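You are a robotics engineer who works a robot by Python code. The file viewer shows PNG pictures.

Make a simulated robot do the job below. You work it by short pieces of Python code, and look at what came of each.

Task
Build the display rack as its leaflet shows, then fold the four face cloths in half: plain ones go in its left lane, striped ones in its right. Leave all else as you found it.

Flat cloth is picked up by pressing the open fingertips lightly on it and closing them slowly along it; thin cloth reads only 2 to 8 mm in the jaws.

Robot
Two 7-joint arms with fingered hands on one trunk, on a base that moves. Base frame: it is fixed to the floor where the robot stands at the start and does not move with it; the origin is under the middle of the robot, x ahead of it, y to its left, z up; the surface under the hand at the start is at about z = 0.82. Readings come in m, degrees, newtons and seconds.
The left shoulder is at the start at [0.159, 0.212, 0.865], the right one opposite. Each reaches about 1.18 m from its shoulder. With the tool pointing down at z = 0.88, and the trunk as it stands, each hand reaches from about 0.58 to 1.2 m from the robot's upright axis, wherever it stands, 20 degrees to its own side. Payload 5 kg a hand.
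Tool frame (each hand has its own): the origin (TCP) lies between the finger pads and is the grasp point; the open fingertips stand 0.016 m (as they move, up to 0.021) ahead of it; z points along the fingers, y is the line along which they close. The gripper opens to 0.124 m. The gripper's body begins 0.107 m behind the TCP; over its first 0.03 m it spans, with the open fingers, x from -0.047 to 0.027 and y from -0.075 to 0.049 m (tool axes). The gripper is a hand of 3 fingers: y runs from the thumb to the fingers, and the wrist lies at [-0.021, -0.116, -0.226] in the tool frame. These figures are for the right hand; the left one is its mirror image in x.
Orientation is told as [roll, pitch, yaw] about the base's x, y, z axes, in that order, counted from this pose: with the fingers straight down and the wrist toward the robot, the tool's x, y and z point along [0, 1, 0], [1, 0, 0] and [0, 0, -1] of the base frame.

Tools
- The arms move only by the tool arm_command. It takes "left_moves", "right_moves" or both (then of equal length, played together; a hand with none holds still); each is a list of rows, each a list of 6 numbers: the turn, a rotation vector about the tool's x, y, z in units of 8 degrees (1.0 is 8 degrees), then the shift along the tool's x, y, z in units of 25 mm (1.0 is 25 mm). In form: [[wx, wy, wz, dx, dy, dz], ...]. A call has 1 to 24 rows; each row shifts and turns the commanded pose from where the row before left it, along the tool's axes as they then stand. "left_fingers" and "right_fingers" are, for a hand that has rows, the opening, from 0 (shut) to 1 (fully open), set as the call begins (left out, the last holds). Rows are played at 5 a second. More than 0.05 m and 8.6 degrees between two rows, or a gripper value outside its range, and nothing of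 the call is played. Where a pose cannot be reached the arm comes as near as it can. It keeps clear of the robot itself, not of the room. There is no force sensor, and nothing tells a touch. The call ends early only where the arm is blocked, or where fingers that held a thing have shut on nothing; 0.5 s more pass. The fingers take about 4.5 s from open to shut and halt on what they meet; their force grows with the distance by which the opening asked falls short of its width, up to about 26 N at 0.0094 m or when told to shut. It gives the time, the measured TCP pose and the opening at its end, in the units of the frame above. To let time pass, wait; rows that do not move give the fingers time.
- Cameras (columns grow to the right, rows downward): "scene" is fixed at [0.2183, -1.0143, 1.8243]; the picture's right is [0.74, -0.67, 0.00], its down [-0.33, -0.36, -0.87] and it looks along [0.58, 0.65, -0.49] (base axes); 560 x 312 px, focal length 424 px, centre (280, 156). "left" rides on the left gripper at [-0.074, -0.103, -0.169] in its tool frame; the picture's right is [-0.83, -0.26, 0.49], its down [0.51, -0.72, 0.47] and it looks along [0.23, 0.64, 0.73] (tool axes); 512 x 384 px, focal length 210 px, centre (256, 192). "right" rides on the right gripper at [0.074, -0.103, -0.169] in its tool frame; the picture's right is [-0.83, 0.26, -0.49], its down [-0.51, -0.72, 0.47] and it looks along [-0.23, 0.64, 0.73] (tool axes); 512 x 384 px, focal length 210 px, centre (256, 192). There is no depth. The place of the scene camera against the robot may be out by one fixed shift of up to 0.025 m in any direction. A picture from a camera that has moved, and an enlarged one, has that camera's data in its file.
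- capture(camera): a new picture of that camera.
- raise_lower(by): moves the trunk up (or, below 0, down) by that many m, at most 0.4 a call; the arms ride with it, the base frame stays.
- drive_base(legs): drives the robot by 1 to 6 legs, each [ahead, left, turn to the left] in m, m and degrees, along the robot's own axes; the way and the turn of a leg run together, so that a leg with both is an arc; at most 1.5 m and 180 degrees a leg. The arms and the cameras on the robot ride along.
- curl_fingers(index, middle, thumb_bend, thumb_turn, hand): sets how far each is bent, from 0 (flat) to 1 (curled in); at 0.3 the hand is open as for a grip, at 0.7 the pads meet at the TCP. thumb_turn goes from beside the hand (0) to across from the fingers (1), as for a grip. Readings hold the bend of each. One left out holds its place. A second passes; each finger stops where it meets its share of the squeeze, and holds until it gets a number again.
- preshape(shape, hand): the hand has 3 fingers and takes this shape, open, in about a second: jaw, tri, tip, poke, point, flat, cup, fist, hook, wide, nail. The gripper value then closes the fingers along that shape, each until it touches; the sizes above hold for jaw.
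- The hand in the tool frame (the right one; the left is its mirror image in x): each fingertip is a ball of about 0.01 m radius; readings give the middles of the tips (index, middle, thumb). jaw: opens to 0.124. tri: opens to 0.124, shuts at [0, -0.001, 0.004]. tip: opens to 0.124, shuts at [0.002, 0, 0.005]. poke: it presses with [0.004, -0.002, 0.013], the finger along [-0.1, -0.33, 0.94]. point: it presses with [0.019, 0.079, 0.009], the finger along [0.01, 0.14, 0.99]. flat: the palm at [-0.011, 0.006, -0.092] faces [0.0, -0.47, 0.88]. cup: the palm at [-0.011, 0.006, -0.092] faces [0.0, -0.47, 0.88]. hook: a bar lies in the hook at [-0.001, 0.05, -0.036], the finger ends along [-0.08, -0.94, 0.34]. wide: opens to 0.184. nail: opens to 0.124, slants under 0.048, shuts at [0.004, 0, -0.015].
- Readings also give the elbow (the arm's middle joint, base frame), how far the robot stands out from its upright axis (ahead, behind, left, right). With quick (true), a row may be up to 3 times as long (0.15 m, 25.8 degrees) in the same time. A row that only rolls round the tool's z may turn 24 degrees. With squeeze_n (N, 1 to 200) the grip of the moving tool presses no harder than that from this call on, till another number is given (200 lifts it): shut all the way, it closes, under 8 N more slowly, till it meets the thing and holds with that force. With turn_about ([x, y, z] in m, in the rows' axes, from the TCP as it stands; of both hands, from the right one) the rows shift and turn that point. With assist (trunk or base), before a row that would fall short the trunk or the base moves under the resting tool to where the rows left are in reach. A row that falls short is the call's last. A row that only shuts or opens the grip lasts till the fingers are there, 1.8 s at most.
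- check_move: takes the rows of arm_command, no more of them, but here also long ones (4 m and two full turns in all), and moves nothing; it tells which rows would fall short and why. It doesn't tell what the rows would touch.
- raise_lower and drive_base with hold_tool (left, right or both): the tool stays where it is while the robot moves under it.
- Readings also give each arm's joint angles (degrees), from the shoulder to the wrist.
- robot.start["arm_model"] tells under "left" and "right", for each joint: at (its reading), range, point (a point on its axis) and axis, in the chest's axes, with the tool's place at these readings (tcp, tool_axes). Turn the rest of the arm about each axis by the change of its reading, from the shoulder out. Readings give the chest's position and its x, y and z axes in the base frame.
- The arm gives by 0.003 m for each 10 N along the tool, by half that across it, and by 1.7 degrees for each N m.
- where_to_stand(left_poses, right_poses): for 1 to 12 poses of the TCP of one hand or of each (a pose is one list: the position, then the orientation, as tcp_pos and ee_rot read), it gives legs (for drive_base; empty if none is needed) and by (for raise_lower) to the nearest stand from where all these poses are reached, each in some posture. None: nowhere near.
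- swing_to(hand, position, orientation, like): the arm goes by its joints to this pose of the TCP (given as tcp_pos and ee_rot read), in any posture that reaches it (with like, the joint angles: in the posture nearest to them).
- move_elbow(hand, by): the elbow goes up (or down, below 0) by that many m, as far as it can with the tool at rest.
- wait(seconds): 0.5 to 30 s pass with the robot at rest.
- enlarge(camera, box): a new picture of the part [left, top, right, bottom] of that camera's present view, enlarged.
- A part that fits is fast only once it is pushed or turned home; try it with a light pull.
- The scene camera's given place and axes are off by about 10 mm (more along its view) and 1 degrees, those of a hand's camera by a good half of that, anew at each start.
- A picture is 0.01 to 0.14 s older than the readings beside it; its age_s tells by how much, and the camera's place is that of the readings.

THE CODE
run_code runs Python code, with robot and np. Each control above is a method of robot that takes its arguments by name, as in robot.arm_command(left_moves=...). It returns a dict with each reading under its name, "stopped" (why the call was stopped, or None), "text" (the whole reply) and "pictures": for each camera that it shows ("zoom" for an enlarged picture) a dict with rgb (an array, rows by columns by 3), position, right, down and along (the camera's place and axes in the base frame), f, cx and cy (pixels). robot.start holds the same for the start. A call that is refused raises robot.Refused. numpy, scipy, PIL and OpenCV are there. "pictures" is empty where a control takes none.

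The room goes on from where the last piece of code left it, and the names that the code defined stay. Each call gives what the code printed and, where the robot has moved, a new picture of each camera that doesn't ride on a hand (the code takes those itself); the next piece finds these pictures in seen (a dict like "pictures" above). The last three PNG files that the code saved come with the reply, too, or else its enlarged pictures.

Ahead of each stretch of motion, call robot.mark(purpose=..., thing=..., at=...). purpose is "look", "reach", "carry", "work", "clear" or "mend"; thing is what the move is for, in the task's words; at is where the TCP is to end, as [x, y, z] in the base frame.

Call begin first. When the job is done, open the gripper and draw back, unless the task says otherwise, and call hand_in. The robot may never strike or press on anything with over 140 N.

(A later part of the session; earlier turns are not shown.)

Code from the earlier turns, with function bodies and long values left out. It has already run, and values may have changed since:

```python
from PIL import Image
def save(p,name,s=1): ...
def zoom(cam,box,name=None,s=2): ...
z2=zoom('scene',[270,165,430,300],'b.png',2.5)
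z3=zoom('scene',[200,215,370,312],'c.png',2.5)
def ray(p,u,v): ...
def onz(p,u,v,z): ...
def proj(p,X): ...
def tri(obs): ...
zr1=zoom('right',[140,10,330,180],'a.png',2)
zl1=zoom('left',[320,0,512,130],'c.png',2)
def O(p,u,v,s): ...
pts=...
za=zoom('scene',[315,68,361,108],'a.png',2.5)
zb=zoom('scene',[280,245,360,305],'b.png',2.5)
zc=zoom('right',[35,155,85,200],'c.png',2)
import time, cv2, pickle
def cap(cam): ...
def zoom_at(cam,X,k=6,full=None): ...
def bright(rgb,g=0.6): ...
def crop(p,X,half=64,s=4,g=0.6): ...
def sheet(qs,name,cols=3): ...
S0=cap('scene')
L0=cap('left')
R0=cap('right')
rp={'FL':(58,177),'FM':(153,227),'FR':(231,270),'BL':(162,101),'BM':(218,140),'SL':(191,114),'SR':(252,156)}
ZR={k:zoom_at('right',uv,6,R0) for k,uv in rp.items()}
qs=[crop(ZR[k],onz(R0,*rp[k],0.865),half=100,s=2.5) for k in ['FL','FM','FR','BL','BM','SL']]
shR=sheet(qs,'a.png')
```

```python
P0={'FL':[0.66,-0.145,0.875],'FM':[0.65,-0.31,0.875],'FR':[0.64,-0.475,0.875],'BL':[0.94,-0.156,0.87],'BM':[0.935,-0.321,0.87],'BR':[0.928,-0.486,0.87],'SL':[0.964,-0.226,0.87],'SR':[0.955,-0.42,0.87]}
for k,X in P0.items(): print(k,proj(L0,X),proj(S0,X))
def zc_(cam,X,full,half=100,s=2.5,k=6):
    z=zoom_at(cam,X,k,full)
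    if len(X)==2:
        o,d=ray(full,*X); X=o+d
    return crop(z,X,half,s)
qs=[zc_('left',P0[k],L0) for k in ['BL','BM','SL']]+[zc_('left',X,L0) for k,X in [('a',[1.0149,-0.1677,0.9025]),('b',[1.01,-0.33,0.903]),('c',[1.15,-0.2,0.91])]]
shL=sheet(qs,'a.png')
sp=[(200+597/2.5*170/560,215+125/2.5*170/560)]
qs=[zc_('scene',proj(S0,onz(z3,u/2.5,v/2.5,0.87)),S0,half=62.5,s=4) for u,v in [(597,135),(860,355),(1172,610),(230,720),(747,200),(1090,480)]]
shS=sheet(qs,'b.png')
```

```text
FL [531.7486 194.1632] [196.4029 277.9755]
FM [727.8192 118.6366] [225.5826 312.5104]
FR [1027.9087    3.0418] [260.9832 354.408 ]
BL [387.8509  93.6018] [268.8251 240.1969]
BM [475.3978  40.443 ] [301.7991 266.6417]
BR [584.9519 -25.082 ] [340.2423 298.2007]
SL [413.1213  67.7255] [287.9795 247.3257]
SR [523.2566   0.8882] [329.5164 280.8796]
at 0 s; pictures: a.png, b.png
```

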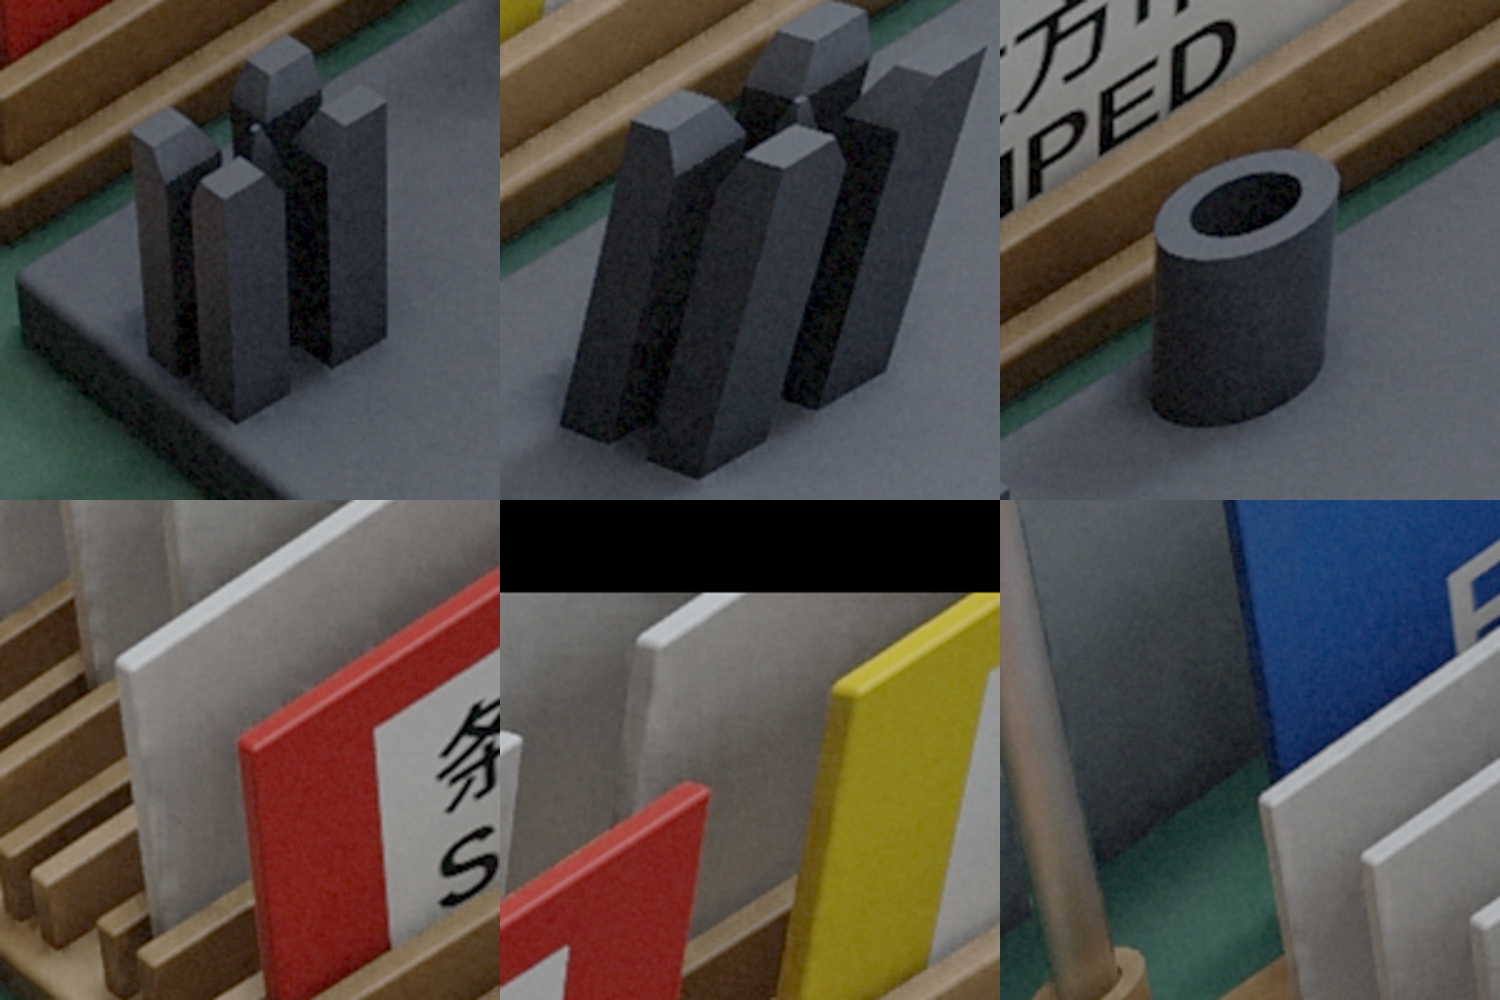

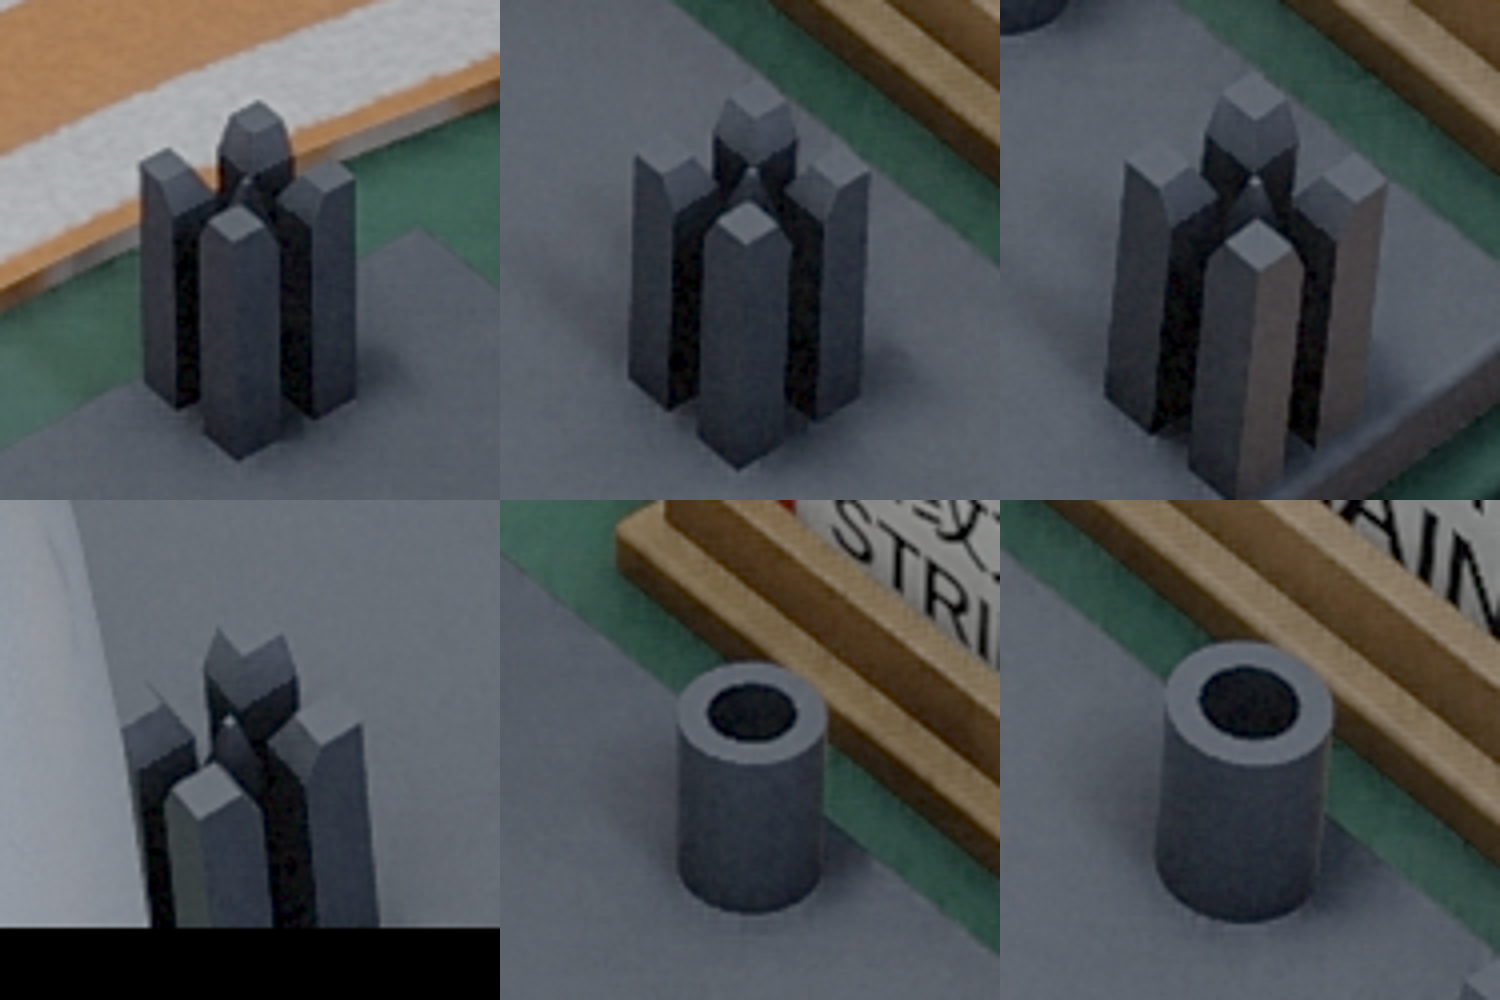

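```python
from scipy.optimize import least_squares
from scipy.spatial.transform import Rotation as Rot
def Rv(v): return Rot.from_rotvec(v).as_matrix()
def Rz(a): 
    c,s=np.cos(a),np.sin(a); return np.array([[c,-s,0],[s,c,0],[0,0,1.]])
def camR(p):
    M=np.array([p['right'],p['down'],p['along']],float).T
    U,_,V=np.linalg.svd(M); return U@V
def corr(p,d):
    # d: 3 shifts, 3 turns in the camera's own axes
    M=camR(p); q=dict(p); q['position']=np.array(p['position'])+M@d[:3]; M2=M@Rv(d[3:6])
    q['right'],q['down'],q['along']=M2.T; return q
OBS=[]  # (cam, view id, camdict, u,v, feature, sigma_px_in_that_picture)
def meta(p): return {k:v for k,v in p.items() if k!='rgb'}
def add(cam,vid,p,feat,u,v,sig=2.5): OBS.append((cam,vid,meta(p),u,v,feat,sig))
def addpost(cam,vid,p,name,d,sig=2.5):
    for k,(u,v) in d.items(): add(cam,vid,p,('post',name,k),u,v,sig)
addpost('right',0,shR[0],'FL',{'c':(229,164),'t-+':(21,163),'t++':(216,32),'t+-':(420,150),'t--':(238,280),'b--':(312,462),'b+-':(476,338),'g-+':(187,395),'h+-':(418,378),'h--':(371,416)})
addpost('right',0,shR[1],'FM',{'c':(772,213),'t-+':(628,236),'t--':(806,331),'t+-':(912,182),'b-+':(596,352),'b--':(759,436),'g-+':(655,381),'g--':(703,408)})
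addpost('right',0,shR[2],'FR',{'c':(1322,234),'t-+':(1222,268),'t--':(1369,352),'t+-':(1427,190),'t++':(1286,111),'b-+':(1106,330)})
addpost('right',0,shR[3],'BL',{'c':(286,678),'t--':(304,737),'t+-':(383,683),'t-+':(188,652),'b--':(270,918),'b-+':(156,843)})
addpost('right',0,shR[4],'BM',{'c':(811,685),'t--':(837,745),'t-+':(736,671),'b--':(761,887),'b-+':(662,823)})
add('right',0,shR[5],('sock','L'),1274,706)
addpost('left',0,shL[0],'BL',{'c':(255,129),'t-+':(227,199),'t++':(131,131),'t--':(386,102),'b-+':(236,423),'b--':(387,337),'b++':(147,354)})
addpost('left',0,shL[1],'BM',{'c':(801,100),'t-+':(781,170),'t++':(632,122),'t--':(986,46),'b-+':(698,479),'b--':(887,370),'b++':(560,426)})
add('left',0,shL[2],('sock','L'),1246,204)
addpost('scene',0,shS[0],'BL',{'c':(247,178),'t--':(236,243),'t-+':(140,162),'t+-':(355,178),'t++':(258,100),'b--':(238,461),'b-+':(145,381),'b+-':(356,397)})
addpost('scene',0,shS[1],'BM',{'c':(753,171),'t--':(745,245),'t-+':(636,154),'t+-':(869,174),'b--':(738,470),'b-+':(629,377),'b+-':(861,398)})
addpost('scene',0,shS[2],'BR',{'c':(1255,182),'t--':(1259,271),'t-+':(1126,161),'t+-':(1386,183),'b-+':(1104,397)})
addpost('scene',0,shS[3],'FM',{'c':(229,721),'t--':(204,820),'t+-':(361,723)})
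add('scene',0,shS[4],('sock','L'),752,712); add('scene',0,shS[5],('sock','R'),1249,703)
for k,o in pts.items():
    if k in('sockL','sockR','yelTR','bR_TR'): continue
    for (p,u,v),cam in zip(o,['scene','right','left']): add(cam,0,p,('free',k),u,v,1.5)
G0=dict(x=0.795,y=-0.315,z=0.84,yaw=-0.04,A=0.143,B=0.165,hc=0.037,hp=0.04,w=0.0135,g=0.0035,su=0.167,sv=0.098,hs=0.03)
def featX(G,F,feat):
    if feat[0]=='free': return F[feat[1]]
    if feat[0]=='post':
        n,k=feat[1],feat[2]
        c=np.array([G['A']*(1 if n[0]=='B' else -1),G['B']*{'L':1,'M':0,'R':-1}[n[1]],0.])
        if k=='c': c[2]=G['hc']
        else:
            a=1 if k[1]=='+' else -1; b=1 if k[2]=='+' else -1
            c+={'t':[a*G['w'],b*G['w'],G['hp']],'b':[a*G['w'],b*G['w'],0],'g':[a*G['w'],b*G['g'],0],'h':[a*G['g'],b*G['w'],0]}[k[0]]
    elif feat[0]=='sock': c=np.array([G['su'],G['sv']*(1 if feat[1]=='L' else -1),G['hs']])
    return np.array([G['x'],G['y'],G['z']])+Rz(G['yaw'])@c
def BA(verbose=True,extra=None):
    gk=list(G0); fk=sorted({o[5][1] for o in OBS if o[5][0]=='free'})
    views=sorted({(o[0],o[1]) for o in OBS if o[0]!='scene'})
    F0=[tri([(o[2],o[3],o[4]) for o in OBS if o[5]==('free',k)])[0] for k in fk]
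    x0=np.r_[[G0[k] for k in gk],np.ravel(F0),np.zeros(18+6*len(views))]
    def unpack(x):
        G=dict(zip(gk,x)); i=len(gk); F={k:x[i+3*j:i+3*j+3] for j,k in enumerate(fk)}; i+=3*len(fk)
        C={c:x[i+6*j:i+6*j+6] for j,c in enumerate(['scene','left','right'])}; i+=18
        V={v:x[i+6*j:i+6*j+6] for j,v in enumerate(views)}
        return G,F,C,V
    def res(x):
        G,F,C,V=unpack(x); r=[]
        for cam,vid,p,u,v,feat,sig in OBS:
            d=C[cam]+(V[(cam,vid)] if cam!='scene' else 0)
            r+=list((proj(corr(p,d),featX(G,F,feat))-[u,v])/sig)
        r+=list(C['scene']/np.r_[[0.017]*3,[0.012]*3])
        for c in('left','right'): r+=list(C[c]/np.r_[[0.004]*3,[0.007]*3])
        for v in views: r+=list(V[v]/np.r_[[0.0015]*3,[0.002]*3])
        if extra: r+=list(extra(G,F,C,V))
        return np.array(r)
    s=least_squares(res,x0,loss='soft_l1',f_scale=2,x_scale=0.01)
    G,F,C,V=unpack(s.x)
    if verbose:
        sd=np.sqrt(np.diag(np.linalg.pinv(s.jac.T@s.jac)))
        print({k:(round(v,4),round(sd[i],4)) for i,(k,v) in enumerate(G.items())})
        for c in C: print(c,C[c][:3]*1000,np.degrees(C[c][3:]))
        for v in V: print(v,V[v][:3]*1000,np.degrees(V[v][3:]))
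        r=s.fun[:2*len(OBS)].reshape(-1,2); print('rms',np.sqrt((r**2).mean()))
        for o,e in zip(OBS,r):
            if np.hypot(*e)>2.5: print('  bad',o[0],o[1],o[5],e)
    return G,F,C,V
def flat(G,F,C,V):
    zs=np.array([F[k][2] for k in ['redTL','redTR','yelTL','bL_TL','bL_TR','bR_TL','w1TL','w2TL','w3TL','w1TR','w2TR','w3TR']])
    return (zs-zs.mean())/0.001
G,F,C,V=BA(extra=flat)
for k in F: print(k,F[k],Rz(-G['yaw'])@(F[k]-[G['x'],G['y'],G['z']]))
```

```text
{'x': (np.float64(0.7952), np.float64(0.0044)), 'y': (np.float64(-0.3203), np.float64(0.0037)), 'z': (np.float64(0.8439), np.float64(0.0058)), 'yaw': (np.float64(-0.0467), np.float64(0.0047)), 'A': (np.float64(0.1456), np.float64(0.0017)), 'B': (np.float64(0.1664), np.float64(0.0019)), 'hc': (np.float64(0.0382), np.float64(0.0005)), 'hp': (np.float64(0.0399), np.float64(0.0005)), 'w': (np.float64(0.0108), np.float64(0.0001)), 'g': (np.float64(0.0032), np.float64(0.0001)), 'su': (np.float64(0.1722), np.float64(0.002)), 'sv': (np.float64(0.0991), np.float64(0.0011)), 'hs': (np.float64(0.0276), np.float64(0.0004))}
scene [ 8.6094 -0.7593 13.4831] [-1.1961 -0.4412 -0.092 ]
left [-1.1392  1.7201 -1.2559] [ 0.202  -0.2206  0.103 ]
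right [1.4676 0.3385 1.2788] [-0.0101  0.1981  0.2916]
('left', 0) [-0.1588  0.2372 -0.1748] [ 0.016  -0.0174  0.0083]
('right', 0) [0.2035 0.0476 0.1779] [-0.0008  0.0157  0.0225]
rms 0.48253017390949343
bL_TL [ 1.0572 -0.1722  0.899 ] [0.2548 0.1602 0.0551]
bL_TR [ 1.0495 -0.3297  0.8986] [0.2545 0.0025 0.0547]
bR_TL [ 1.0496 -0.3479  0.8989] [ 0.2554 -0.0157  0.055 ]
orFR [ 1.1735 -0.1343  0.8349] [ 0.3692  0.2035 -0.009 ]
orNR [ 0.9263 -0.1108  0.8348] [ 0.1212  0.2154 -0.0091]
redTL [ 1.0235 -0.1705  0.8988] [0.221  0.1603 0.0549]
redTR [ 1.0153 -0.3276  0.8989] [0.2201 0.003  0.055 ]
rodL [ 1.1962 -0.1804  1.0244] [0.394  0.1585 0.1805]
rodR [ 1.18   -0.5077  1.0241] [ 0.3931 -0.1692  0.1802]
signTL [ 1.1918 -0.223   0.934 ] [0.3916 0.1157 0.0901]
signTR [ 1.1834 -0.4674  0.9311] [ 0.3947 -0.1289  0.0872]
w1TL [ 1.0891 -0.1994  0.8989] [0.288  0.1345 0.055 ]
w1TR [ 1.0764 -0.4816  0.8989] [ 0.2885 -0.148   0.055 ]
w2TL [ 1.1221 -0.2014  0.8991] [0.321  0.1341 0.0552]
w2TR [ 1.11   -0.4834  0.8988] [ 0.3221 -0.1483  0.0549]
w3TL [ 1.1564 -0.2028  0.899 ] [0.3553 0.1342 0.0551]
w3TR [ 1.1441 -0.4852  0.8989] [ 0.3562 -0.1484  0.055 ]
yelTL [ 1.0155 -0.3456  0.8987] [ 0.2212 -0.015   0.0548]
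at 0 s; pictures: none, as the robot has not moved
```

```python
def W(u,v,h): return np.array([G['x'],G['y'],G['z']])+Rz(G['yaw'])@np.array([u,v,h])
yw=np.degrees(G['yaw'])
def P(X,r=0,p=0,y=0): return [float(a) for a in X]+[r,p,y]
sets={
'pick walls':[P(W(u,-0.007,0.045),y=yw) for u in (0.29,0.323,0.357)],
'place walls +90':[P(W(0,v,0.05),y=yw+90) for v in (0.166,0,-0.166)],
'place walls -90':[P(W(0,v,0.05),y=yw-90) for v in (0.166,0,-0.166)],
'fronts':[P(W(-0.1456,v,0.05),y=yw) for v in (0.083,-0.083)],
'rods':[P(W(0.394,v,0.16),y=yw) for v in (0.158,-0.169)],
'sign':[P(W(0.394,0,0.08),y=yw),P(W(0.172,0,0.30),y=yw)],
}
for k,s in sets.items():
    print(k, robot.where_to_stand(right_poses=s)['text'])
allp=sets['pick walls'][::2]+sets['place walls +90'][::2]+sets['fronts']+sets['rods']+sets['sign']
print(robot.where_to_stand(right_poses=allp))
sc=corr(S0,C['scene'])
for n,(u,v) in {'tableBR':(270+1105/2.5/2.311,165+505/2.5/2.311)}.items(): print(n,onz(sc,u,v,0.832))
print(onz(corr(z2,C['scene']),1105/2.5,505/2.5,0.832))
print([onz(sc,u,v,0.832) for u,v in[(257,147),(119,200),(515,312)]])
def onx(p,u,v,x):
    o,d=ray(p,u,v); return o+d*(x-o[0])/d[0]
for xx in (1.25,1.28): print(onx(sc,398,103,xx))
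for zz in (1.3,1.35,1.4): print(zz,onz(sc,398,103,zz),onz(sc,344,125,zz),onz(sc,246,78,zz))
```

```text
pick walls legs: [[0.225, 0.0, 0.0]]
by: 0.0
place walls +90 legs: [[0.075, 0.0, 0.0]]
by: 0.0
place walls -90 legs: []
by: 0.1
fronts legs: []
by: 0.0
rods legs: [[0.3, -0.15, 0.0]]
by: 0.0
sign legs: [[0.225, -0.075, 0.0]]
by: 0.0
{'stopped': None, 'text': 'legs: [[0.3, 0.0, 0.0], [0.0, 0.0, 60.0]]\nby: 0.0', 'legs': [[0.3, 0.0, 0.0], [0.0, 0.0, 60.0]], 'by': 0.0, 'pictures': {}}
tableBR [ 1.3764 -0.6229  0.832 ]
[ 1.2748 -0.5323  0.832 ]
[array([1.3226, 0.3867, 0.832 ]), array([0.6517, 0.4152, 0.832 ]), array([ 1.2645, -0.8443,  0.832 ])]
[ 1.25   -0.3818  1.3255]
[ 1.28   -0.3633  1.311 ]
1.3 [ 1.3027 -0.3492  1.3   ] [ 1.0631 -0.3396  1.3   ] [1.0909 0.139  1.3   ]
1.35 [ 1.1995 -0.4131  1.35  ] [ 0.9831 -0.4044  1.35  ] [1.0081 0.0281 1.35  ]
1.4 [ 1.0963 -0.4769  1.4   ] [ 0.903  -0.4691  1.4   ] [ 0.9254 -0.0828  1.4   ]
at 0 s; pictures: scene
```

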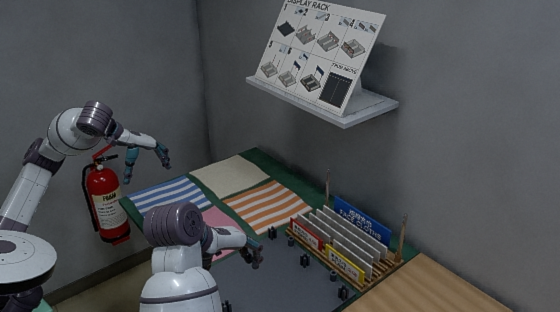

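```python
AM=robot.start['arm_model']
R0t=np.array([[0,1,0],[1,0,0],[0,0,-1.]]).T   # columns: tool x,y,z in base at zero orientation
def rpy2R(o): return Rot.from_euler('xyz',o,degrees=True).as_matrix()@R0t
def R2rpy(R): return Rot.from_matrix(R@R0t.T).as_euler('xyz',degrees=True)
def rod(a,t):
    K=np.array([[0,-a[2],a[1]],[a[2],0,-a[0]],[-a[1],a[0],0]]); return np.eye(3)+np.sin(t)*K+(1-np.cos(t))*K@K
AMn={h:dict(at=np.array(m['at']),pt=np.array(m['point']),ax=np.array(m['axis'])/np.linalg.norm(m['axis'],axis=1)[:,None],tcp=np.array(m['tcp']),R=np.array(m['tool_axes']).T,rng=np.array(m['range'])) for h,m in AM.items()}
def fk(h,q):
    m=AMn[h]; R=np.eye(3); t=np.zeros(3); ps=[]; axs=[]
    for i in range(7):
        ps.append(R@m['pt'][i]+t); axs.append(R@m['ax'][i])
        Ri=rod(m['ax'][i],np.radians(q[i]-m['at'][i])); t=t+R@(m['pt'][i]-Ri@m['pt'][i]); R=R@Ri
    return R@m['tcp']+t,R@m['R'],np.array(ps),np.array(axs)
st=robot.start
Cp=np.array(st['chest position']); CR=np.array(st['chest axes']).T
for h in('left','right'):
    p,R,ps,_=fk(h,st[h+'_joint angles']); print(Cp+CR@p,R2rpy(CR@R)); print((CR@ps.T).T+Cp)
def ik(h,X,R,q0,Cp,CR,it=80,center=0.02):
    m=AMn[h]; Xc=CR.T@(np.array(X)-Cp); Rc=CR.T@R; q=np.array(q0,float); lo,hi=m['rng'].T; mid=(lo+hi)/2; half=(hi-lo)/2
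    for k in range(it):
        p,Rr,ps,ax=fk(h,q)
        e=np.r_[Xc-p,0.3*Rot.from_matrix(Rc@Rr.T).as_rotvec()]
        J=np.vstack([np.cross(ax,p-ps).T,0.3*ax.T])
        free=np.ones(7,bool)
        for _ in range(3):
            Jf=J*free; Ji=Jf.T@np.linalg.inv(Jf@Jf.T+1e-4*np.eye(6)); dq=Ji@e
            if k<it-15: dq+=(np.eye(7)-Ji@Jf)@(-center*10*((q-mid)/half)**7)*free
            dq=np.degrees(dq); dq*=min(1,15/max(1e-9,np.abs(dq).max()))
            bad=((q+dq>hi)|(q+dq<lo))&free
            if not bad.any(): break
            q=np.where(bad,np.clip(q+dq,lo,hi),q); free&=~bad
        q=np.clip(q+dq*free,lo,hi)
    p,Rr,ps,ax=fk(h,q); err=np.linalg.norm(np.r_[Xc-p,0.3*Rot.from_matrix(Rc@Rr.T).as_rotvec()])
    return q,err,np.minimum(q-lo,hi-q),Cp+CR@ps[3]
for dx,dy in [(0.05,0),(0.1,0),(0.15,0),(0.1,-0.1),(0.15,-0.1),(0.1,0.1),(0.2,0.1)]:
    print('--- base',dx,dy)
    for k,s in sets.items():
        out=[]
        for p in s:
            q,err,mg,el=ik('right',p[:3],rpy2R(p[3:]),st['right_joint angles'],Cp+[dx,dy,0],CR)
            out.append(f"e{err*1000:.0f} m{mg.min():.0f}(j{mg.argmin()+1}) elz{el[2]:.2f}")
        print(f"{k:16s}",' | '.join(out))
```

```text
[0.6918 0.1466 1.0611] [-0.0142  0.5343 -0.069 ]
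[[0.159  0.1278 0.8645]
 [0.159  0.2116 0.8645]
 [0.2506 0.3121 0.9108]
 [0.4781 0.5229 1.0419]
 [0.5279 0.4206 1.133 ]
 [0.5781 0.1681 1.2876]
 [0.6108 0.168  1.2434]]
[ 0.6054 -0.4199  1.09  ] [ 0.3887  0.0543 -0.0255]
[[ 0.159  -0.1281  0.8645]
 [ 0.159  -0.2118  0.8645]
 [ 0.2053 -0.3463  0.8836]
 [ 0.3291 -0.6504  0.9587]
 [ 0.3913 -0.6038  1.0821]
 [ 0.4899 -0.4427  1.3155]
 [ 0.5229 -0.4425  1.2716]]
--- base 0.05 0
pick walls       e0 m18(j7) elz0.94 | e0 m14(j7) elz0.95 | e0 m9(j7) elz0.97
place walls +90  e139 m0(j6) elz0.75 | e194 m0(j6) elz0.75 | e269 m0(j6) elz0.74
place walls -90  e55 m0(j1) elz1.09 | e69 m0(j1) elz1.04 | e64 m0(j1) elz0.98
fronts           e0 m9(j4) elz0.93 | e0 m14(j4) elz0.88
rods             e17 m0(j7) elz1.05 | e70 m0(j7) elz1.04
sign             e6 m0(j7) elz1.01 | e0 m7(j1) elz1.06
--- base 0.1 0
pick walls       e0 m23(j7) elz0.93 | e0 m20(j7) elz0.94 | e0 m16(j7) elz0.95
place walls +90  e111 m0(j6) elz0.75 | e170 m0(j6) elz0.74 | e250 m0(j6) elz0.74
place walls -90  e66 m0(j1) elz1.08 | e86 m0(j1) elz1.02 | e84 m0(j1) elz0.96
fronts           e0 m3(j4) elz0.93 | e0 m9(j4) elz0.89
rods             e0 m13(j1) elz1.03 | e47 m0(j7) elz1.05
sign             e0 m9(j7) elz0.98 | e0 m7(j1) elz1.05
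--- base 0.15 0
pick walls       e0 m25(j1) elz0.92 | e0 m24(j7) elz0.93 | e0 m21(j7) elz0.94
place walls +90  e83 m0(j6) elz0.74 | e147 m0(j6) elz0.74 | e232 m0(j6) elz0.73
place walls -90  e74 m0(j1) elz1.08 | e102 m0(j1) elz1.00 | e102 m0(j1) elz0.93
fronts           e8 m0(j4) elz0.93 | e0 m5(j4) elz0.95
rods             e0 m15(j1) elz1.01 | e23 m0(j7) elz1.05
sign             e0 m16(j7) elz0.96 | e0 m6(j6) elz1.04
--- base 0.1 -0.1
pick walls       e0 m23(j1) elz0.94 | e0 m23(j1) elz0.95 | e0 m22(j1) elz0.95
place walls +90  e85 m0(j6) elz0.75 | e129 m0(j6) elz0.75 | e198 m0(j6) elz0.74
place walls -90  e54 m0(j1) elz1.10 | e76 m0(j1) elz1.06 | e91 m0(j1) elz0.99
fronts           e0 m4(j4) elz0.99 | e0 m4(j4) elz0.90
rods             e0 m13(j1) elz1.04 | e8 m0(j7) elz1.05
sign             e0 m18(j7) elz0.98 | e0 m7(j1) elz1.06
--- base 0.15 -0.1
pick walls       e0 m24(j1) elz0.93 | e0 m24(j1) elz0.94 | e0 m23(j1) elz0.94
place walls +90  e55 m0(j6) elz0.74 | e102 m0(j6) elz0.74 | e177 m0(j6) elz0.73
place walls -90  e58 m0(j1) elz1.10 | e87 m0(j1) elz1.05 | e108 m0(j1) elz0.97
fronts           e5 m0(j4) elz1.00 | e2 m0(j4) elz0.90
rods             e0 m15(j1) elz1.02 | e0 m5(j7) elz1.00
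sign             e0 m20(j1) elz0.97 | e0 m6(j1) elz1.06
--- base 0.1 0.1
pick walls       e0 m13(j7) elz0.93 | e0 m10(j7) elz0.94 | e0 m6(j7) elz0.95
place walls +90  e146 m0(j6) elz0.75 | e219 m0(j6) elz0.74 | e305 m0(j6) elz0.73
place walls -90  e78 m0(j1) elz1.05 | e87 m0(j1) elz0.98 | e65 m0(j1) elz0.94
fronts           e0 m6(j4) elz0.89 | e0 m17(j4) elz0.93
rods             e0 m6(j7) elz1.03 | e89 m0(j7) elz1.05
sign             e4 m0(j7) elz1.01 | e0 m7(j1) elz1.04
--- base 0.2 0.1
pick walls       e0 m20(j7) elz0.90 | e0 m18(j7) elz0.91 | e0 m15(j7) elz0.92
place walls +90  e95 m0(j6) elz0.73 | e178 m0(j6) elz0.73 | e275 m0(j6) elz0.72
place walls -90  e102 m0(j1) elz1.03 | e122 m0(j1) elz0.93 | e0 m16(j2) elz1.18
fronts           e12 m0(j4) elz0.89 | e0 m10(j4) elz0.91
rods             e0 m16(j1) elz0.99 | e116 m0(j1) elz1.04
sign             e0 m11(j7) elz0.94 | e0 m4(j6) elz1.01
at 0 s; pictures: none, as the robot has not moved
```

```python
def chest(dx,dy,z,pitch,head=0):
    CRr=Rz(np.radians(head))@Rot.from_euler('y',pitch,degrees=True).as_matrix()
    return np.array([dx,dy,z]),CRr
def path_ik(h,poses,q0,Cp,CR,n=6):
    q=np.array(q0,float); out=[]
    p,R,_,_=fk(h,q); X0=Cp+CR@p; Ra=CR@R
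    for ps in poses:
        X1=np.array(ps[:3]); Rb=rpy2R(ps[3:]); rv=Rot.from_matrix(Rb@Ra.T).as_rotvec()
        for t in np.linspace(0,1,n+1)[1:]:
            q,err,mg,el=ik(h,X0+(X1-X0)*t,Rv(rv*t)@Ra,q,Cp,CR,it=22 if t<1 else 45)
        out.append((q,err,mg,el)); X0,Ra=X1,Rb
    return out
def show(o): return ' | '.join(f"e{err*1000:.0f} m{mg.min():.0f}(j{mg.argmin()+1}) z{el[2]:.2f}" for q,err,mg,el in o)
for (cx,cy,cz,pt) in [(0.25,0,1.1,20),(0.25,-0.15,1.1,20),(0.25,-0.15,1.25,5),(0.25,0,1.25,5),(0.3,-0.1,1.2,10)]:
    Cq,CRq=chest(cx,cy,cz,pt); print('--',cx,cy,cz,pt)
    q0=ik('right',[0.9,-0.35,1.0],rpy2R([0,0,0]),[110,60,-50,100,-87,80,-143],Cq,CRq)[0]; print(q0.round())
    for k,s in sets.items(): print(f"{k:16s}",show(path_ik('right',s,q0,Cq,CRq)))
```

```text
-- 0.25 0 1.1 20
[ 114.   71.  -78.  115. -108.   77. -135.]
pick walls       e0 m35(j7) z1.11 | e0 m32(j7) z1.12 | e0 m29(j7) z1.13
place walls +90  e120 m0(j3) z1.33 | e194 m0(j3) z1.25 | e285 m0(j3) z1.15
place walls -90  e0 m13(j6) z1.29 | e0 m8(j6) z1.24 | e0 m3(j6) z1.15
fronts           e64 m0(j4) z1.06 | e19 m0(j4) z1.24
rods             e0 m32(j7) z1.18 | e0 m0(j7) z1.16
sign             e0 m23(j7) z1.13 | e0 m31(j6) z1.20
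-- 0.25 -0.15 1.1 20
[ 122.   57.  -87.  119. -111.   81. -117.]
pick walls       e0 m48(j5) z1.13 | e0 m47(j7) z1.13 | e0 m43(j7) z1.13
place walls +90  e85 m0(j7) z1.36 | e124 m0(j3) z1.32 | e201 m0(j3) z1.24
place walls -90  e0 m16(j6) z1.31 | e0 m13(j6) z1.29 | e0 m7(j6) z1.23
fronts           e48 m0(j4) z1.16 | e68 m0(j4) z1.02
rods             e0 m39(j2) z1.19 | e0 m19(j7) z1.17
sign             e0 m37(j7) z1.15 | e0 m30(j6) z1.24
-- 0.25 -0.15 1.25 5
[  93.   58.  -91.  121. -126.   73. -111.]
pick walls       e0 m38(j5) z1.22 | e0 m41(j5) z1.22 | e0 m44(j5) z1.22
place walls +90  e42 m0(j3) z1.44 | e90 m0(j3) z1.39 | e167 m0(j3) z1.33
place walls -90  e0 m19(j6) z1.34 | e0 m17(j6) z1.33 | e0 m13(j6) z1.29
fronts           e31 m0(j4) z1.18 | e52 m0(j4) z1.12
rods             e0 m41(j2) z1.27 | e0 m25(j7) z1.27
sign             e0 m42(j7) z1.23 | e0 m35(j4) z1.34
-- 0.25 0 1.25 5
[  86.   73.  -82.  118. -121.   65. -129.]
pick walls       e0 m41(j7) z1.21 | e0 m39(j7) z1.22 | e0 m34(j7) z1.22
place walls +90  e86 m0(j3) z1.39 | e159 m0(j3) z1.33 | e240 m0(j3) z1.27
place walls -90  e0 m17(j6) z1.33 | e0 m13(j6) z1.30 | e0 m13(j6) z1.25
fronts           e49 m0(j4) z1.14 | e2 m0(j4) z1.32
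rods             e0 m39(j7) z1.27 | e0 m4(j7) z1.25
sign             e0 m28(j7) z1.23 | e0 m37(j4) z1.31
-- 0.3 -0.1 1.2 10
[  98.   67.  -84.  128. -121.   76. -116.]
pick walls       e0 m39(j5) z1.18 | e0 m41(j5) z1.19 | e0 m44(j5) z1.19
place walls +90  e48 m0(j3) z1.42 | e114 m0(j3) z1.34 | e204 m0(j3) z1.28
place walls -90  e0 m19(j6) z1.34 | e0 m15(j6) z1.32 | e0 m8(j6) z1.25
fronts           e95 m0(j4) z1.05 | e89 m0(j4) z1.07
rods             e0 m49(j3) z1.25 | e0 m23(j7) z1.23
sign             e0 m43(j7) z1.20 | e0 m30(j4) z1.29
at 0 s; pictures: none, as the robot has not moved
```

```python
t0=time.time()
key={'w1':P(W(0.29,-0.007,0.045),y=yw),'w3':P(W(0.357,-0.007,0.045),y=yw),
'pL':P(W(0,0.166,0.05),y=yw-90),'pR':P(W(0,-0.166,0.05),y=yw-90),
'fL':P(W(-0.1456,0.083,0.05),y=yw),'fR':P(W(-0.1456,-0.083,0.05),y=yw),'bR':P(W(0.256,-0.095,0.05),y=yw),
'sign':P(W(0.394,0,0.08),y=yw),'rodR':P(W(0.394,-0.169,0.16),p=-40,y=yw)}
for (cz,pt) in [(1.0,33),(1.1,20),(1.25,5)]:
  for (cx,cy) in [(0.17,0.05),(0.25,0.1),(0.3,0.2),(0.2,-0.05)]:
    for head in (0,-30):
        Cq,CRq=chest(cx,cy,cz,pt,head)
        q0=ik('right',[0.9,-0.35,1.0],rpy2R([0,0,-20]),[110,60,-50,100,-87,80,-120],Cq,CRq)[0]
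        s=''
        for k,p in key.items():
            q,err,mg,el=path_ik('right',[p],q0,Cq,CRq,n=2)[0]
            s+=f" {k}:"+(f"{mg.min():.0f}j{mg.argmin()+1}" if err<0.001 else f"X{err*1000:.0f}j{mg.argmin()+1}")
        print(cz,cx,cy,head,s)
print(time.time()-t0)
```

```text
1.0 0.17 0.05 0  w1:17j7 w3:6j7 pL:5j6 pR:0j6 fL:4j4 fR:12j4 bR:11j7 sign:X10j7 rodR:13j7
1.0 0.17 0.05 -30  w1:X19j7 w3:X61j7 pL:12j6 pR:15j6 fL:19j4 fR:27j4 bR:X33j7 sign:X89j7 rodR:X53j7
1.0 0.25 0.1 0  w1:19j7 w3:13j7 pL:2j6 pR:0j6 fL:X19j4 fR:9j4 bR:12j7 sign:7j7 rodR:14j7
1.0 0.25 0.1 -30  w1:5j7 w3:X31j7 pL:12j6 pR:14j6 fL:10j4 fR:22j4 bR:X4j7 sign:X53j7 rodR:X47j7
1.0 0.3 0.2 0  w1:11j7 w3:5j7 pL:0j6 pR:X2j1 fL:X5j4 fR:4j7 bR:1j7 sign:1j7 rodR:X14j7
1.0 0.3 0.2 -30  w1:X4j7 w3:X50j7 pL:11j6 pR:15j6 fL:11j4 fR:6j7 bR:X44j7 sign:X66j7 rodR:X71j7
1.0 0.2 -0.05 0  w1:31j7 w3:22j7 pL:7j6 pR:0j6 fL:X6j4 fR:2j4 bR:25j7 sign:15j7 rodR:31j5
1.0 0.2 -0.05 -30  w1:14j7 w3:X19j7 pL:10j6 pR:13j6 fL:13j4 fR:16j4 bR:11j7 sign:X54j7 rodR:9j7
1.1 0.17 0.05 0  w1:21j7 w3:10j7 pL:12j6 pR:8j6 fL:1j4 fR:10j4 bR:15j7 sign:0j7 rodR:35j7
1.1 0.17 0.05 -30  w1:X7j7 w3:X54j7 pL:18j6 pR:20j6 fL:16j4 fR:24j4 bR:X23j7 sign:X80j7 rodR:X49j7
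1.1 0.25 0.1 0  w1:23j7 w3:16j7 pL:10j6 pR:4j6 fL:X41j4 fR:6j4 bR:15j7 sign:11j7 rodR:32j7
1.1 0.25 0.1 -30  w1:8j7 w3:X21j7 pL:19j6 pR:19j6 fL:7j4 fR:19j4 bR:1j7 sign:X43j7 rodR:X26j7
1.1 0.3 0.2 0  w1:13j7 w3:8j7 pL:5j6 pR:9j6 fL:X25j4 fR:5j7 bR:3j7 sign:4j7 rodR:X8j7
1.1 0.3 0.2 -30  w1:1j7 w3:X45j7 pL:18j6 pR:21j6 fL:8j4 fR:8j7 bR:X45j7 sign:X63j7 rodR:X78j7
1.1 0.2 -0.05 0  w1:36j7 w3:27j7 pL:14j6 pR:6j6 fL:X27j4 fR:X6j4 bR:30j7 sign:20j7 rodR:17j5
1.1 0.2 -0.05 -30  w1:18j7 w3:X11j7 pL:14j2 pR:19j6 fL:10j4 fR:14j4 bR:15j7 sign:X54j2 rodR:31j2
1.25 0.17 0.05 0  w1:26j7 w3:11j7 pL:16j6 pR:16j6 fL:3j4 fR:12j4 bR:18j7 sign:0j7 rodR:23j5
1.25 0.17 0.05 -30  w1:X11j7 w3:X59j7 pL:20j6 pR:25j6 fL:18j4 fR:26j4 bR:X25j7 sign:X84j7 rodR:X74j3
1.25 0.25 0.1 0  w1:29j7 w3:20j7 pL:14j6 pR:15j6 fL:X24j4 fR:9j4 bR:19j7 sign:14j7 rodR:22j5
1.25 0.25 0.1 -30  w1:9j7 w3:X23j7 pL:21j6 pR:24j6 fL:10j4 fR:21j4 bR:1j7 sign:X42j7 rodR:24j3
1.25 0.3 0.2 0  w1:17j7 w3:10j7 pL:10j6 pR:23j6 fL:X8j4 fR:16j4 bR:5j7 sign:5j7 rodR:35j5
1.25 0.3 0.2 -30  w1:1j7 w3:X46j7 pL:20j6 pR:28j6 fL:11j4 fR:13j7 bR:X43j7 sign:X60j7 rodR:19j3
1.25 0.2 -0.05 0  w1:42j7 w3:31j7 pL:17j6 pR:13j6 fL:X10j4 fR:2j4 bR:36j7 sign:23j7 rodR:6j5
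1.25 0.2 -0.05 -30  w1:20j7 w3:X30j7 pL:13j2 pR:22j6 fL:13j4 fR:16j4 bR:17j7 sign:X62j2 rodR:24j5
7.378108501434326
at 0 s; pictures: none, as the robot has not moved
```

```python
def brief(r):
    for h in('left','right'):
        print(h,np.array(r[h+'_tcp_pos']),r[h+'_ee_rot'],'gap',r[h+'_finger_gap'],'q',r[h+'_joint angles'],'elb',r[h+'_elbow'])
    print('t',r['time_s'],'stopped',r['stopped'],'chest',r['chest position'],r['chest axes'][0],'base',r['robot x, y, heading'])
robot.mark(purpose='reach',thing='long wall of the display rack',at=[1.083,-0.34,0.89])
r=robot.raise_lower(by=0.28,hold_tool='both'); print(r['text']); cur=r
```

```text
time_s: 4.9
left_tcp_pos: [0.6916, 0.147, 1.0599]
left_ee_rot: [0.0, 0.6, 0.0]
left_finger_gap: 0.1237
left_shape: jaw
left_bend: [0.3, 0.3, 0.3, 0.97]
left_fingertips: [[-0.009, 0.0708, 0.0043], [0.0161, 0.071, 0.0053], [0.0002, -0.0721, 0.002]]
left_joint angles: [131.9, 52.2, -83.2, 121.9, 68.2, -86.1, 69.4]
left_elbow: [0.403, 0.568, 1.211]
right_tcp_pos: [0.6056, -0.4196, 1.0893]
right_ee_rot: [0.4, 0.1, -0.1]
right_finger_gap: 0.1237
right_shape: jaw
right_bend: [0.3, 0.3, 0.3, 0.97]
right_fingertips: [[0.0088, 0.07, 0.0042], [-0.0152, 0.0715, 0.0049], [-0.0009, -0.0716, 0.0025]]
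right_joint angles: [126.4, 86.3, -71.4, 124.7, -99.9, 79.1, -140.7]
right_elbow: [0.1502, -0.6869, 1.1711]
trunk travel left (down, up): [-0.347, 0.216]
robot x, y, heading: [0.0004, 0.0027, -0.2]
stands out: [0.79, 0.28, 0.65, 0.77]
chest position: [0.0695, -0.0001, 1.1658]
chest axes: [[0.8418, 0.0, -0.5398], [0.0, 1.0, 0.0], [0.5398, 0.0, 0.8418]]
at 5 s; pictures: scene
```

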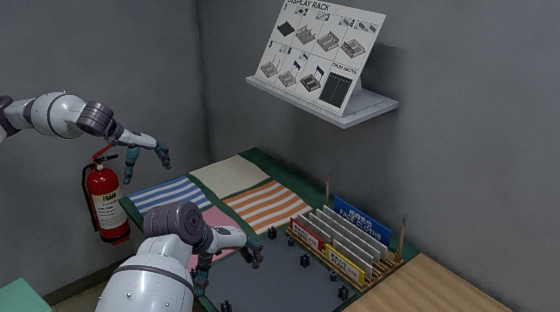

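```python
sc=corr(S0,C['scene'])
for zz in (0.0,0.3,0.5,0.8): print(zz,onz(sc,22,277,zz),onz(sc,52,308,zz))
key['rodL']=P(W(0.394,0.158,0.16),p=-45,y=yw)
key['signP']=P(W(0.172,0,0.30),y=yw)
for dx in (0.1,0.13,0.16,0.2):
  for dy in (0,0.05):
    for head in (0,-10):
        Cq,CRq=chest(0.0695+dx,dy,1.166,32.7,head)
        q0=ik('right',[0.9,-0.35,1.0],rpy2R([0,0,-20]),cur['right_joint angles'],Cq,CRq)[0]
        s=''
        for k,p in key.items():
            q,err,mg,el=path_ik('right',[p],q0,Cq,CRq,n=2)[0]
            s+=f" {k}:"+(f"{mg.min():.0f}j{mg.argmin()+1}" if err<0.001 else f"X{err*1000:.0f}j{mg.argmin()+1}")
        print(dx,dy,head,s)
zoom('scene',[0,200,200,312],'a.png',2);
```

```text
0.0 [0.2809 1.2731 0.    ] [0.3404 0.9288 0.    ]
0.3 [0.273  0.8962 0.3   ] [0.3227 0.6088 0.3   ]
0.5 [0.2677 0.645  0.5   ] [0.3108 0.3954 0.5   ]
0.8 [0.2598 0.2682 0.8   ] [0.2931 0.0754 0.8   ]
0.1 0 0  w1:28j7 w3:17j7 pL:13j6 pR:9j6 fL:0j4 fR:6j4 bR:23j7 sign:7j7 rodR:21j5 rodL:X20j3 signP:31j7
0.1 0 -10  w1:23j7 w3:7j7 pL:15j6 pR:14j6 fL:5j4 fR:11j4 bR:18j7 sign:X14j7 rodR:28j5 rodL:X16j3 signP:28j7
0.1 0.05 0  w1:23j7 w3:10j7 pL:12j6 pR:10j6 fL:1j4 fR:10j4 bR:16j7 sign:0j7 rodR:32j5 rodL:X41j5 signP:26j7
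0.1 0.05 -10  w1:17j7 w3:X2j7 pL:15j6 pR:14j6 fL:6j4 fR:14j4 bR:11j7 sign:X26j7 rodR:32j3 rodL:X37j5 signP:23j7
0.13 0 0  w1:32j7 w3:23j7 pL:13j6 pR:8j6 fL:X24j4 fR:3j4 bR:26j7 sign:15j7 rodR:18j5 rodL:X23j3 signP:33j7
0.13 0 -10  w1:28j7 w3:15j7 pL:15j6 pR:12j6 fL:1j4 fR:7j4 bR:22j7 sign:5j7 rodR:22j5 rodL:X19j3 signP:31j7
0.13 0.05 0  w1:26j7 w3:16j7 pL:12j6 pR:9j6 fL:X17j4 fR:7j4 bR:19j7 sign:9j7 rodR:26j5 rodL:X43j5 signP:28j7
0.13 0.05 -10  w1:22j7 w3:9j7 pL:15j6 pR:13j6 fL:2j4 fR:11j4 bR:15j7 sign:X5j7 rodR:33j5 rodL:X46j5 signP:26j7
0.16 0 0  w1:35j7 w3:27j7 pL:13j6 pR:6j6 fL:X48j4 fR:X5j4 bR:28j7 sign:21j7 rodR:15j5 rodL:X26j3 signP:33j6
0.16 0 -10  w1:32j7 w3:22j7 pL:15j6 pR:11j6 fL:X19j4 fR:3j4 bR:25j7 sign:14j7 rodR:19j5 rodL:X22j3 signP:33j7
0.16 0.05 0  w1:29j7 w3:21j7 pL:12j6 pR:7j6 fL:X40j4 fR:3j4 bR:22j7 sign:15j7 rodR:23j5 rodL:X45j5 signP:29j7
0.16 0.05 -10  w1:26j7 w3:15j7 pL:14j6 pR:12j6 fL:X11j4 fR:7j4 bR:19j7 sign:7j7 rodR:27j5 rodL:X46j5 signP:28j7
0.2 0 0  w1:39j7 w3:32j7 pL:13j6 pR:5j6 fL:X79j4 fR:X29j4 bR:31j7 sign:27j7 rodR:13j5 rodL:X29j3 signP:31j6
0.2 0 -10  w1:36j7 w3:28j7 pL:15j6 pR:10j6 fL:X50j4 fR:X6j4 bR:29j7 sign:22j7 rodR:16j5 rodL:X26j3 signP:34j1
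0.2 0.05 0  w1:33j7 w3:26j7 pL:11j6 pR:5j6 fL:X70j4 fR:X3j4 bR:25j7 sign:21j7 rodR:19j5 rodL:X52j5 signP:32j7
0.2 0.05 -10  w1:30j7 w3:22j7 pL:14j6 pR:10j6 fL:X42j4 fR:3j4 bR:22j7 sign:16j7 rodR:23j5 rodL:X48j5 signP:30j7
at 5 s; pictures: a.png
```

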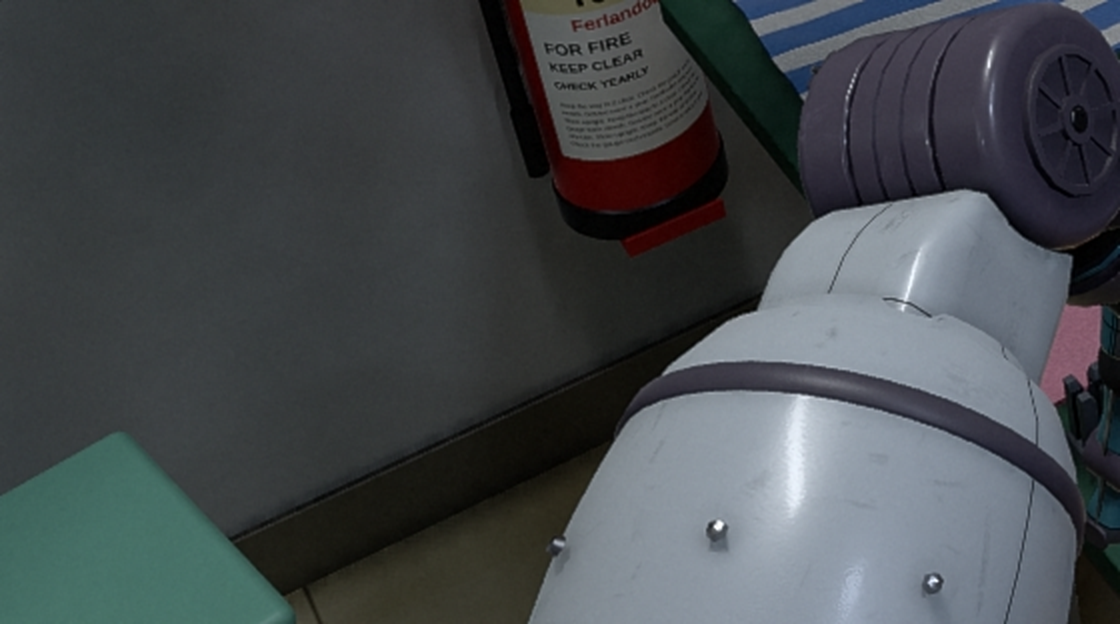

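```python
from scipy.spatial.transform import Slerp
def pose(h,r=None):
    r=r or cur; return np.array(r[h+'_tcp_pos'],float),rpy2R(r[h+'_ee_rot'])
def sample(start,wps,step=0.04,ang=7.0,blend=0.04,ease=True,n=None):
    # start,(X,R) waypoints -> poses along a corner-rounded path
    Ps=[start]+list(wps); L=[0]
    for a,b in zip(Ps,Ps[1:]):
        L.append(L[-1]+max(np.linalg.norm(b[0]-a[0]),np.degrees(Rot.from_matrix(a[1].T@b[1]).magnitude())*step/ang,1e-6))
    L=np.array(L); Xs=np.array([p[0] for p in Ps]); sl=Slerp(L,Rot.from_matrix([p[1] for p in Ps]))
    def at(s):
        w=min(blend,s,L[-1]-s); ss=np.clip(s+np.linspace(-w,w,9),0,L[-1])
        return np.array([np.interp(ss,L,Xs[:,i]).mean() for i in range(3)]),sl(ss).mean().as_matrix()
    if n is None:
        n=max(1,int(np.ceil(L[-1]/step-1e-9)))
        if ease and n>=2: n+=1
        if ease and n>=6: n+=1
    w=np.ones(n)
    if ease and n>=8: w[[0,-1]]=0.3; w[[1,-2]]=0.7
    elif ease and n>=3: w[[0,-1]]=0.5
    s=np.cumsum(w)/w.sum()*L[-1]
    return [at(min(x,L[-1])) for x in s]
def torows(start,poses):
    rows=[]; X,R=start
    for X1,R1 in poses:
        rows.append([float(a) for a in np.r_[np.degrees(Rot.from_matrix(R.T@R1).as_rotvec())/8,R.T@(X1-X)/0.025]]); X,R=X1,R1
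    return rows
def PR(X,r=0,p=0,y=0): return (np.array(X,float),rpy2R([r,p,y]))
CMD={}
def sync():
    for h in('left','right'): CMD[h]=pose(h)
def chk(h,wps,**k):
    ps=sample(CMD[h],wps,**k); rows=torows(CMD[h],ps)
    if len(rows)>24: rows=torows(CMD[h],sample(CMD[h],wps,**{**k,'n':24}))
    t=robot.check_move(**{h+'_moves':rows})['text']; print(len(ps),'rows;',t)
LOG=[]
def play(rowsd,fingers=None,**kw):
    global cur
    n=max(len(v) for v in rowsd.values())
    for i in range(0,n,24):
        a={h+'_moves':v[i:i+24] for h,v in rowsd.items()}
        if fingers and i==0: a.update({h+'_fingers':float(f) for h,f in fingers.items() if f is not None})
        cur=robot.arm_command(**a,**kw); LOG.append({k:v for k,v in cur.items() if k!='pictures'})
        if cur['stopped']: print('STOPPED:',cur['stopped']); return False
    return True
def rep(h):
    X,R=pose(h); print(f"t={cur['time_s']} {h} {X} {cur[h+'_ee_rot']} gap {cur[h+'_finger_gap']} off {(X-CMD[h][0])*1000} mm {np.degrees(Rot.from_matrix(R@CMD[h][1].T).as_rotvec()).round(1)} q {cur[h+'_joint angles']} elbz {cur[h+'_elbow'][2]}")
def go(h,wps,fingers=None,hold=0,kw={},**k):
    ps=sample(CMD[h],wps,**k); rows=torows(CMD[h],ps)+[[0]*6]*hold
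    ok=play({h:rows},{h:fingers},**kw); CMD[h]=ps[-1]; rep(h)
    if not ok: CMD[h]=pose(h)
    return ok
robot.mark(purpose='reach',thing='long wall of the display rack',at=[1.083,-0.34,0.89])
cur=robot.drive_base(legs=[[0.11,0,-6]]); brief(cur); sync()
chk('right',[PR(W(0.29,-0.007,0.13),y=yw)])
```

```text
left [0.8183 0.0688 1.0601] [0.0, 0.6, -5.9] gap 0.1237 q [132.0, 52.2, -83.2, 121.8, 68.2, -86.2, 69.4] elb [0.5731, 0.518, 1.2111]
right [ 0.6745 -0.4859  1.0891] [0.4, 0.2, -6.0] gap 0.1237 q [126.4, 86.3, -71.4, 124.7, -99.8, 79.2, -140.7] elb [0.1928, -0.7041, 1.171]
t 6.5 stopped None chest [0.1846, -0.0133, 1.1657] [0.8366, -0.0864, -0.541] base [0.116, -0.0083, -6.3]
14 rows; every row is in reach
right fingertips at the last pose, as now bent (base frame): [[1.155, -0.335, 0.971], [1.155, -0.36, 0.97], [1.012, -0.337, 0.973]]
at 7 s; pictures: scene
```

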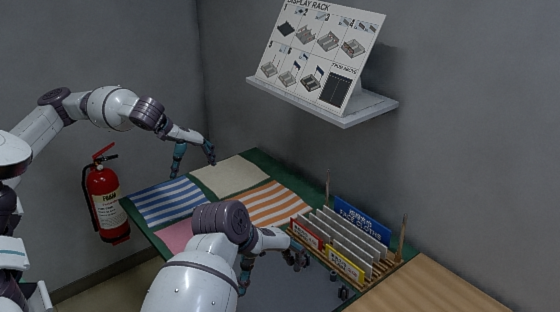

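```python
q=corr(shR[0],C['right']+V[('right',0)])
def toRack(X): return Rz(-G['yaw'])@(np.array(X)-[G['x'],G['y'],G['z']])
c0=np.array([-G['A'],G['B'],0])
print('top inner',toRack(onz(q,221,93,G['z']+G['hp']))-c0)
for h in (0.032,0.034,0.036): print(h,toRack(onz(q,231,152,G['z']+h))-c0)
L1=cap('left'); R1=cap('right'); save(L1,'a.png',2); save(R1,'b.png',2)
```

```text
top inner [0.0054 0.0055 0.0399]
0.032 [0.0035 0.0044 0.032 ]
0.034 [0.0027 0.0033 0.034 ]
0.036 [0.0019 0.0021 0.036 ]
at 7 s; pictures: a.png, b.png
```

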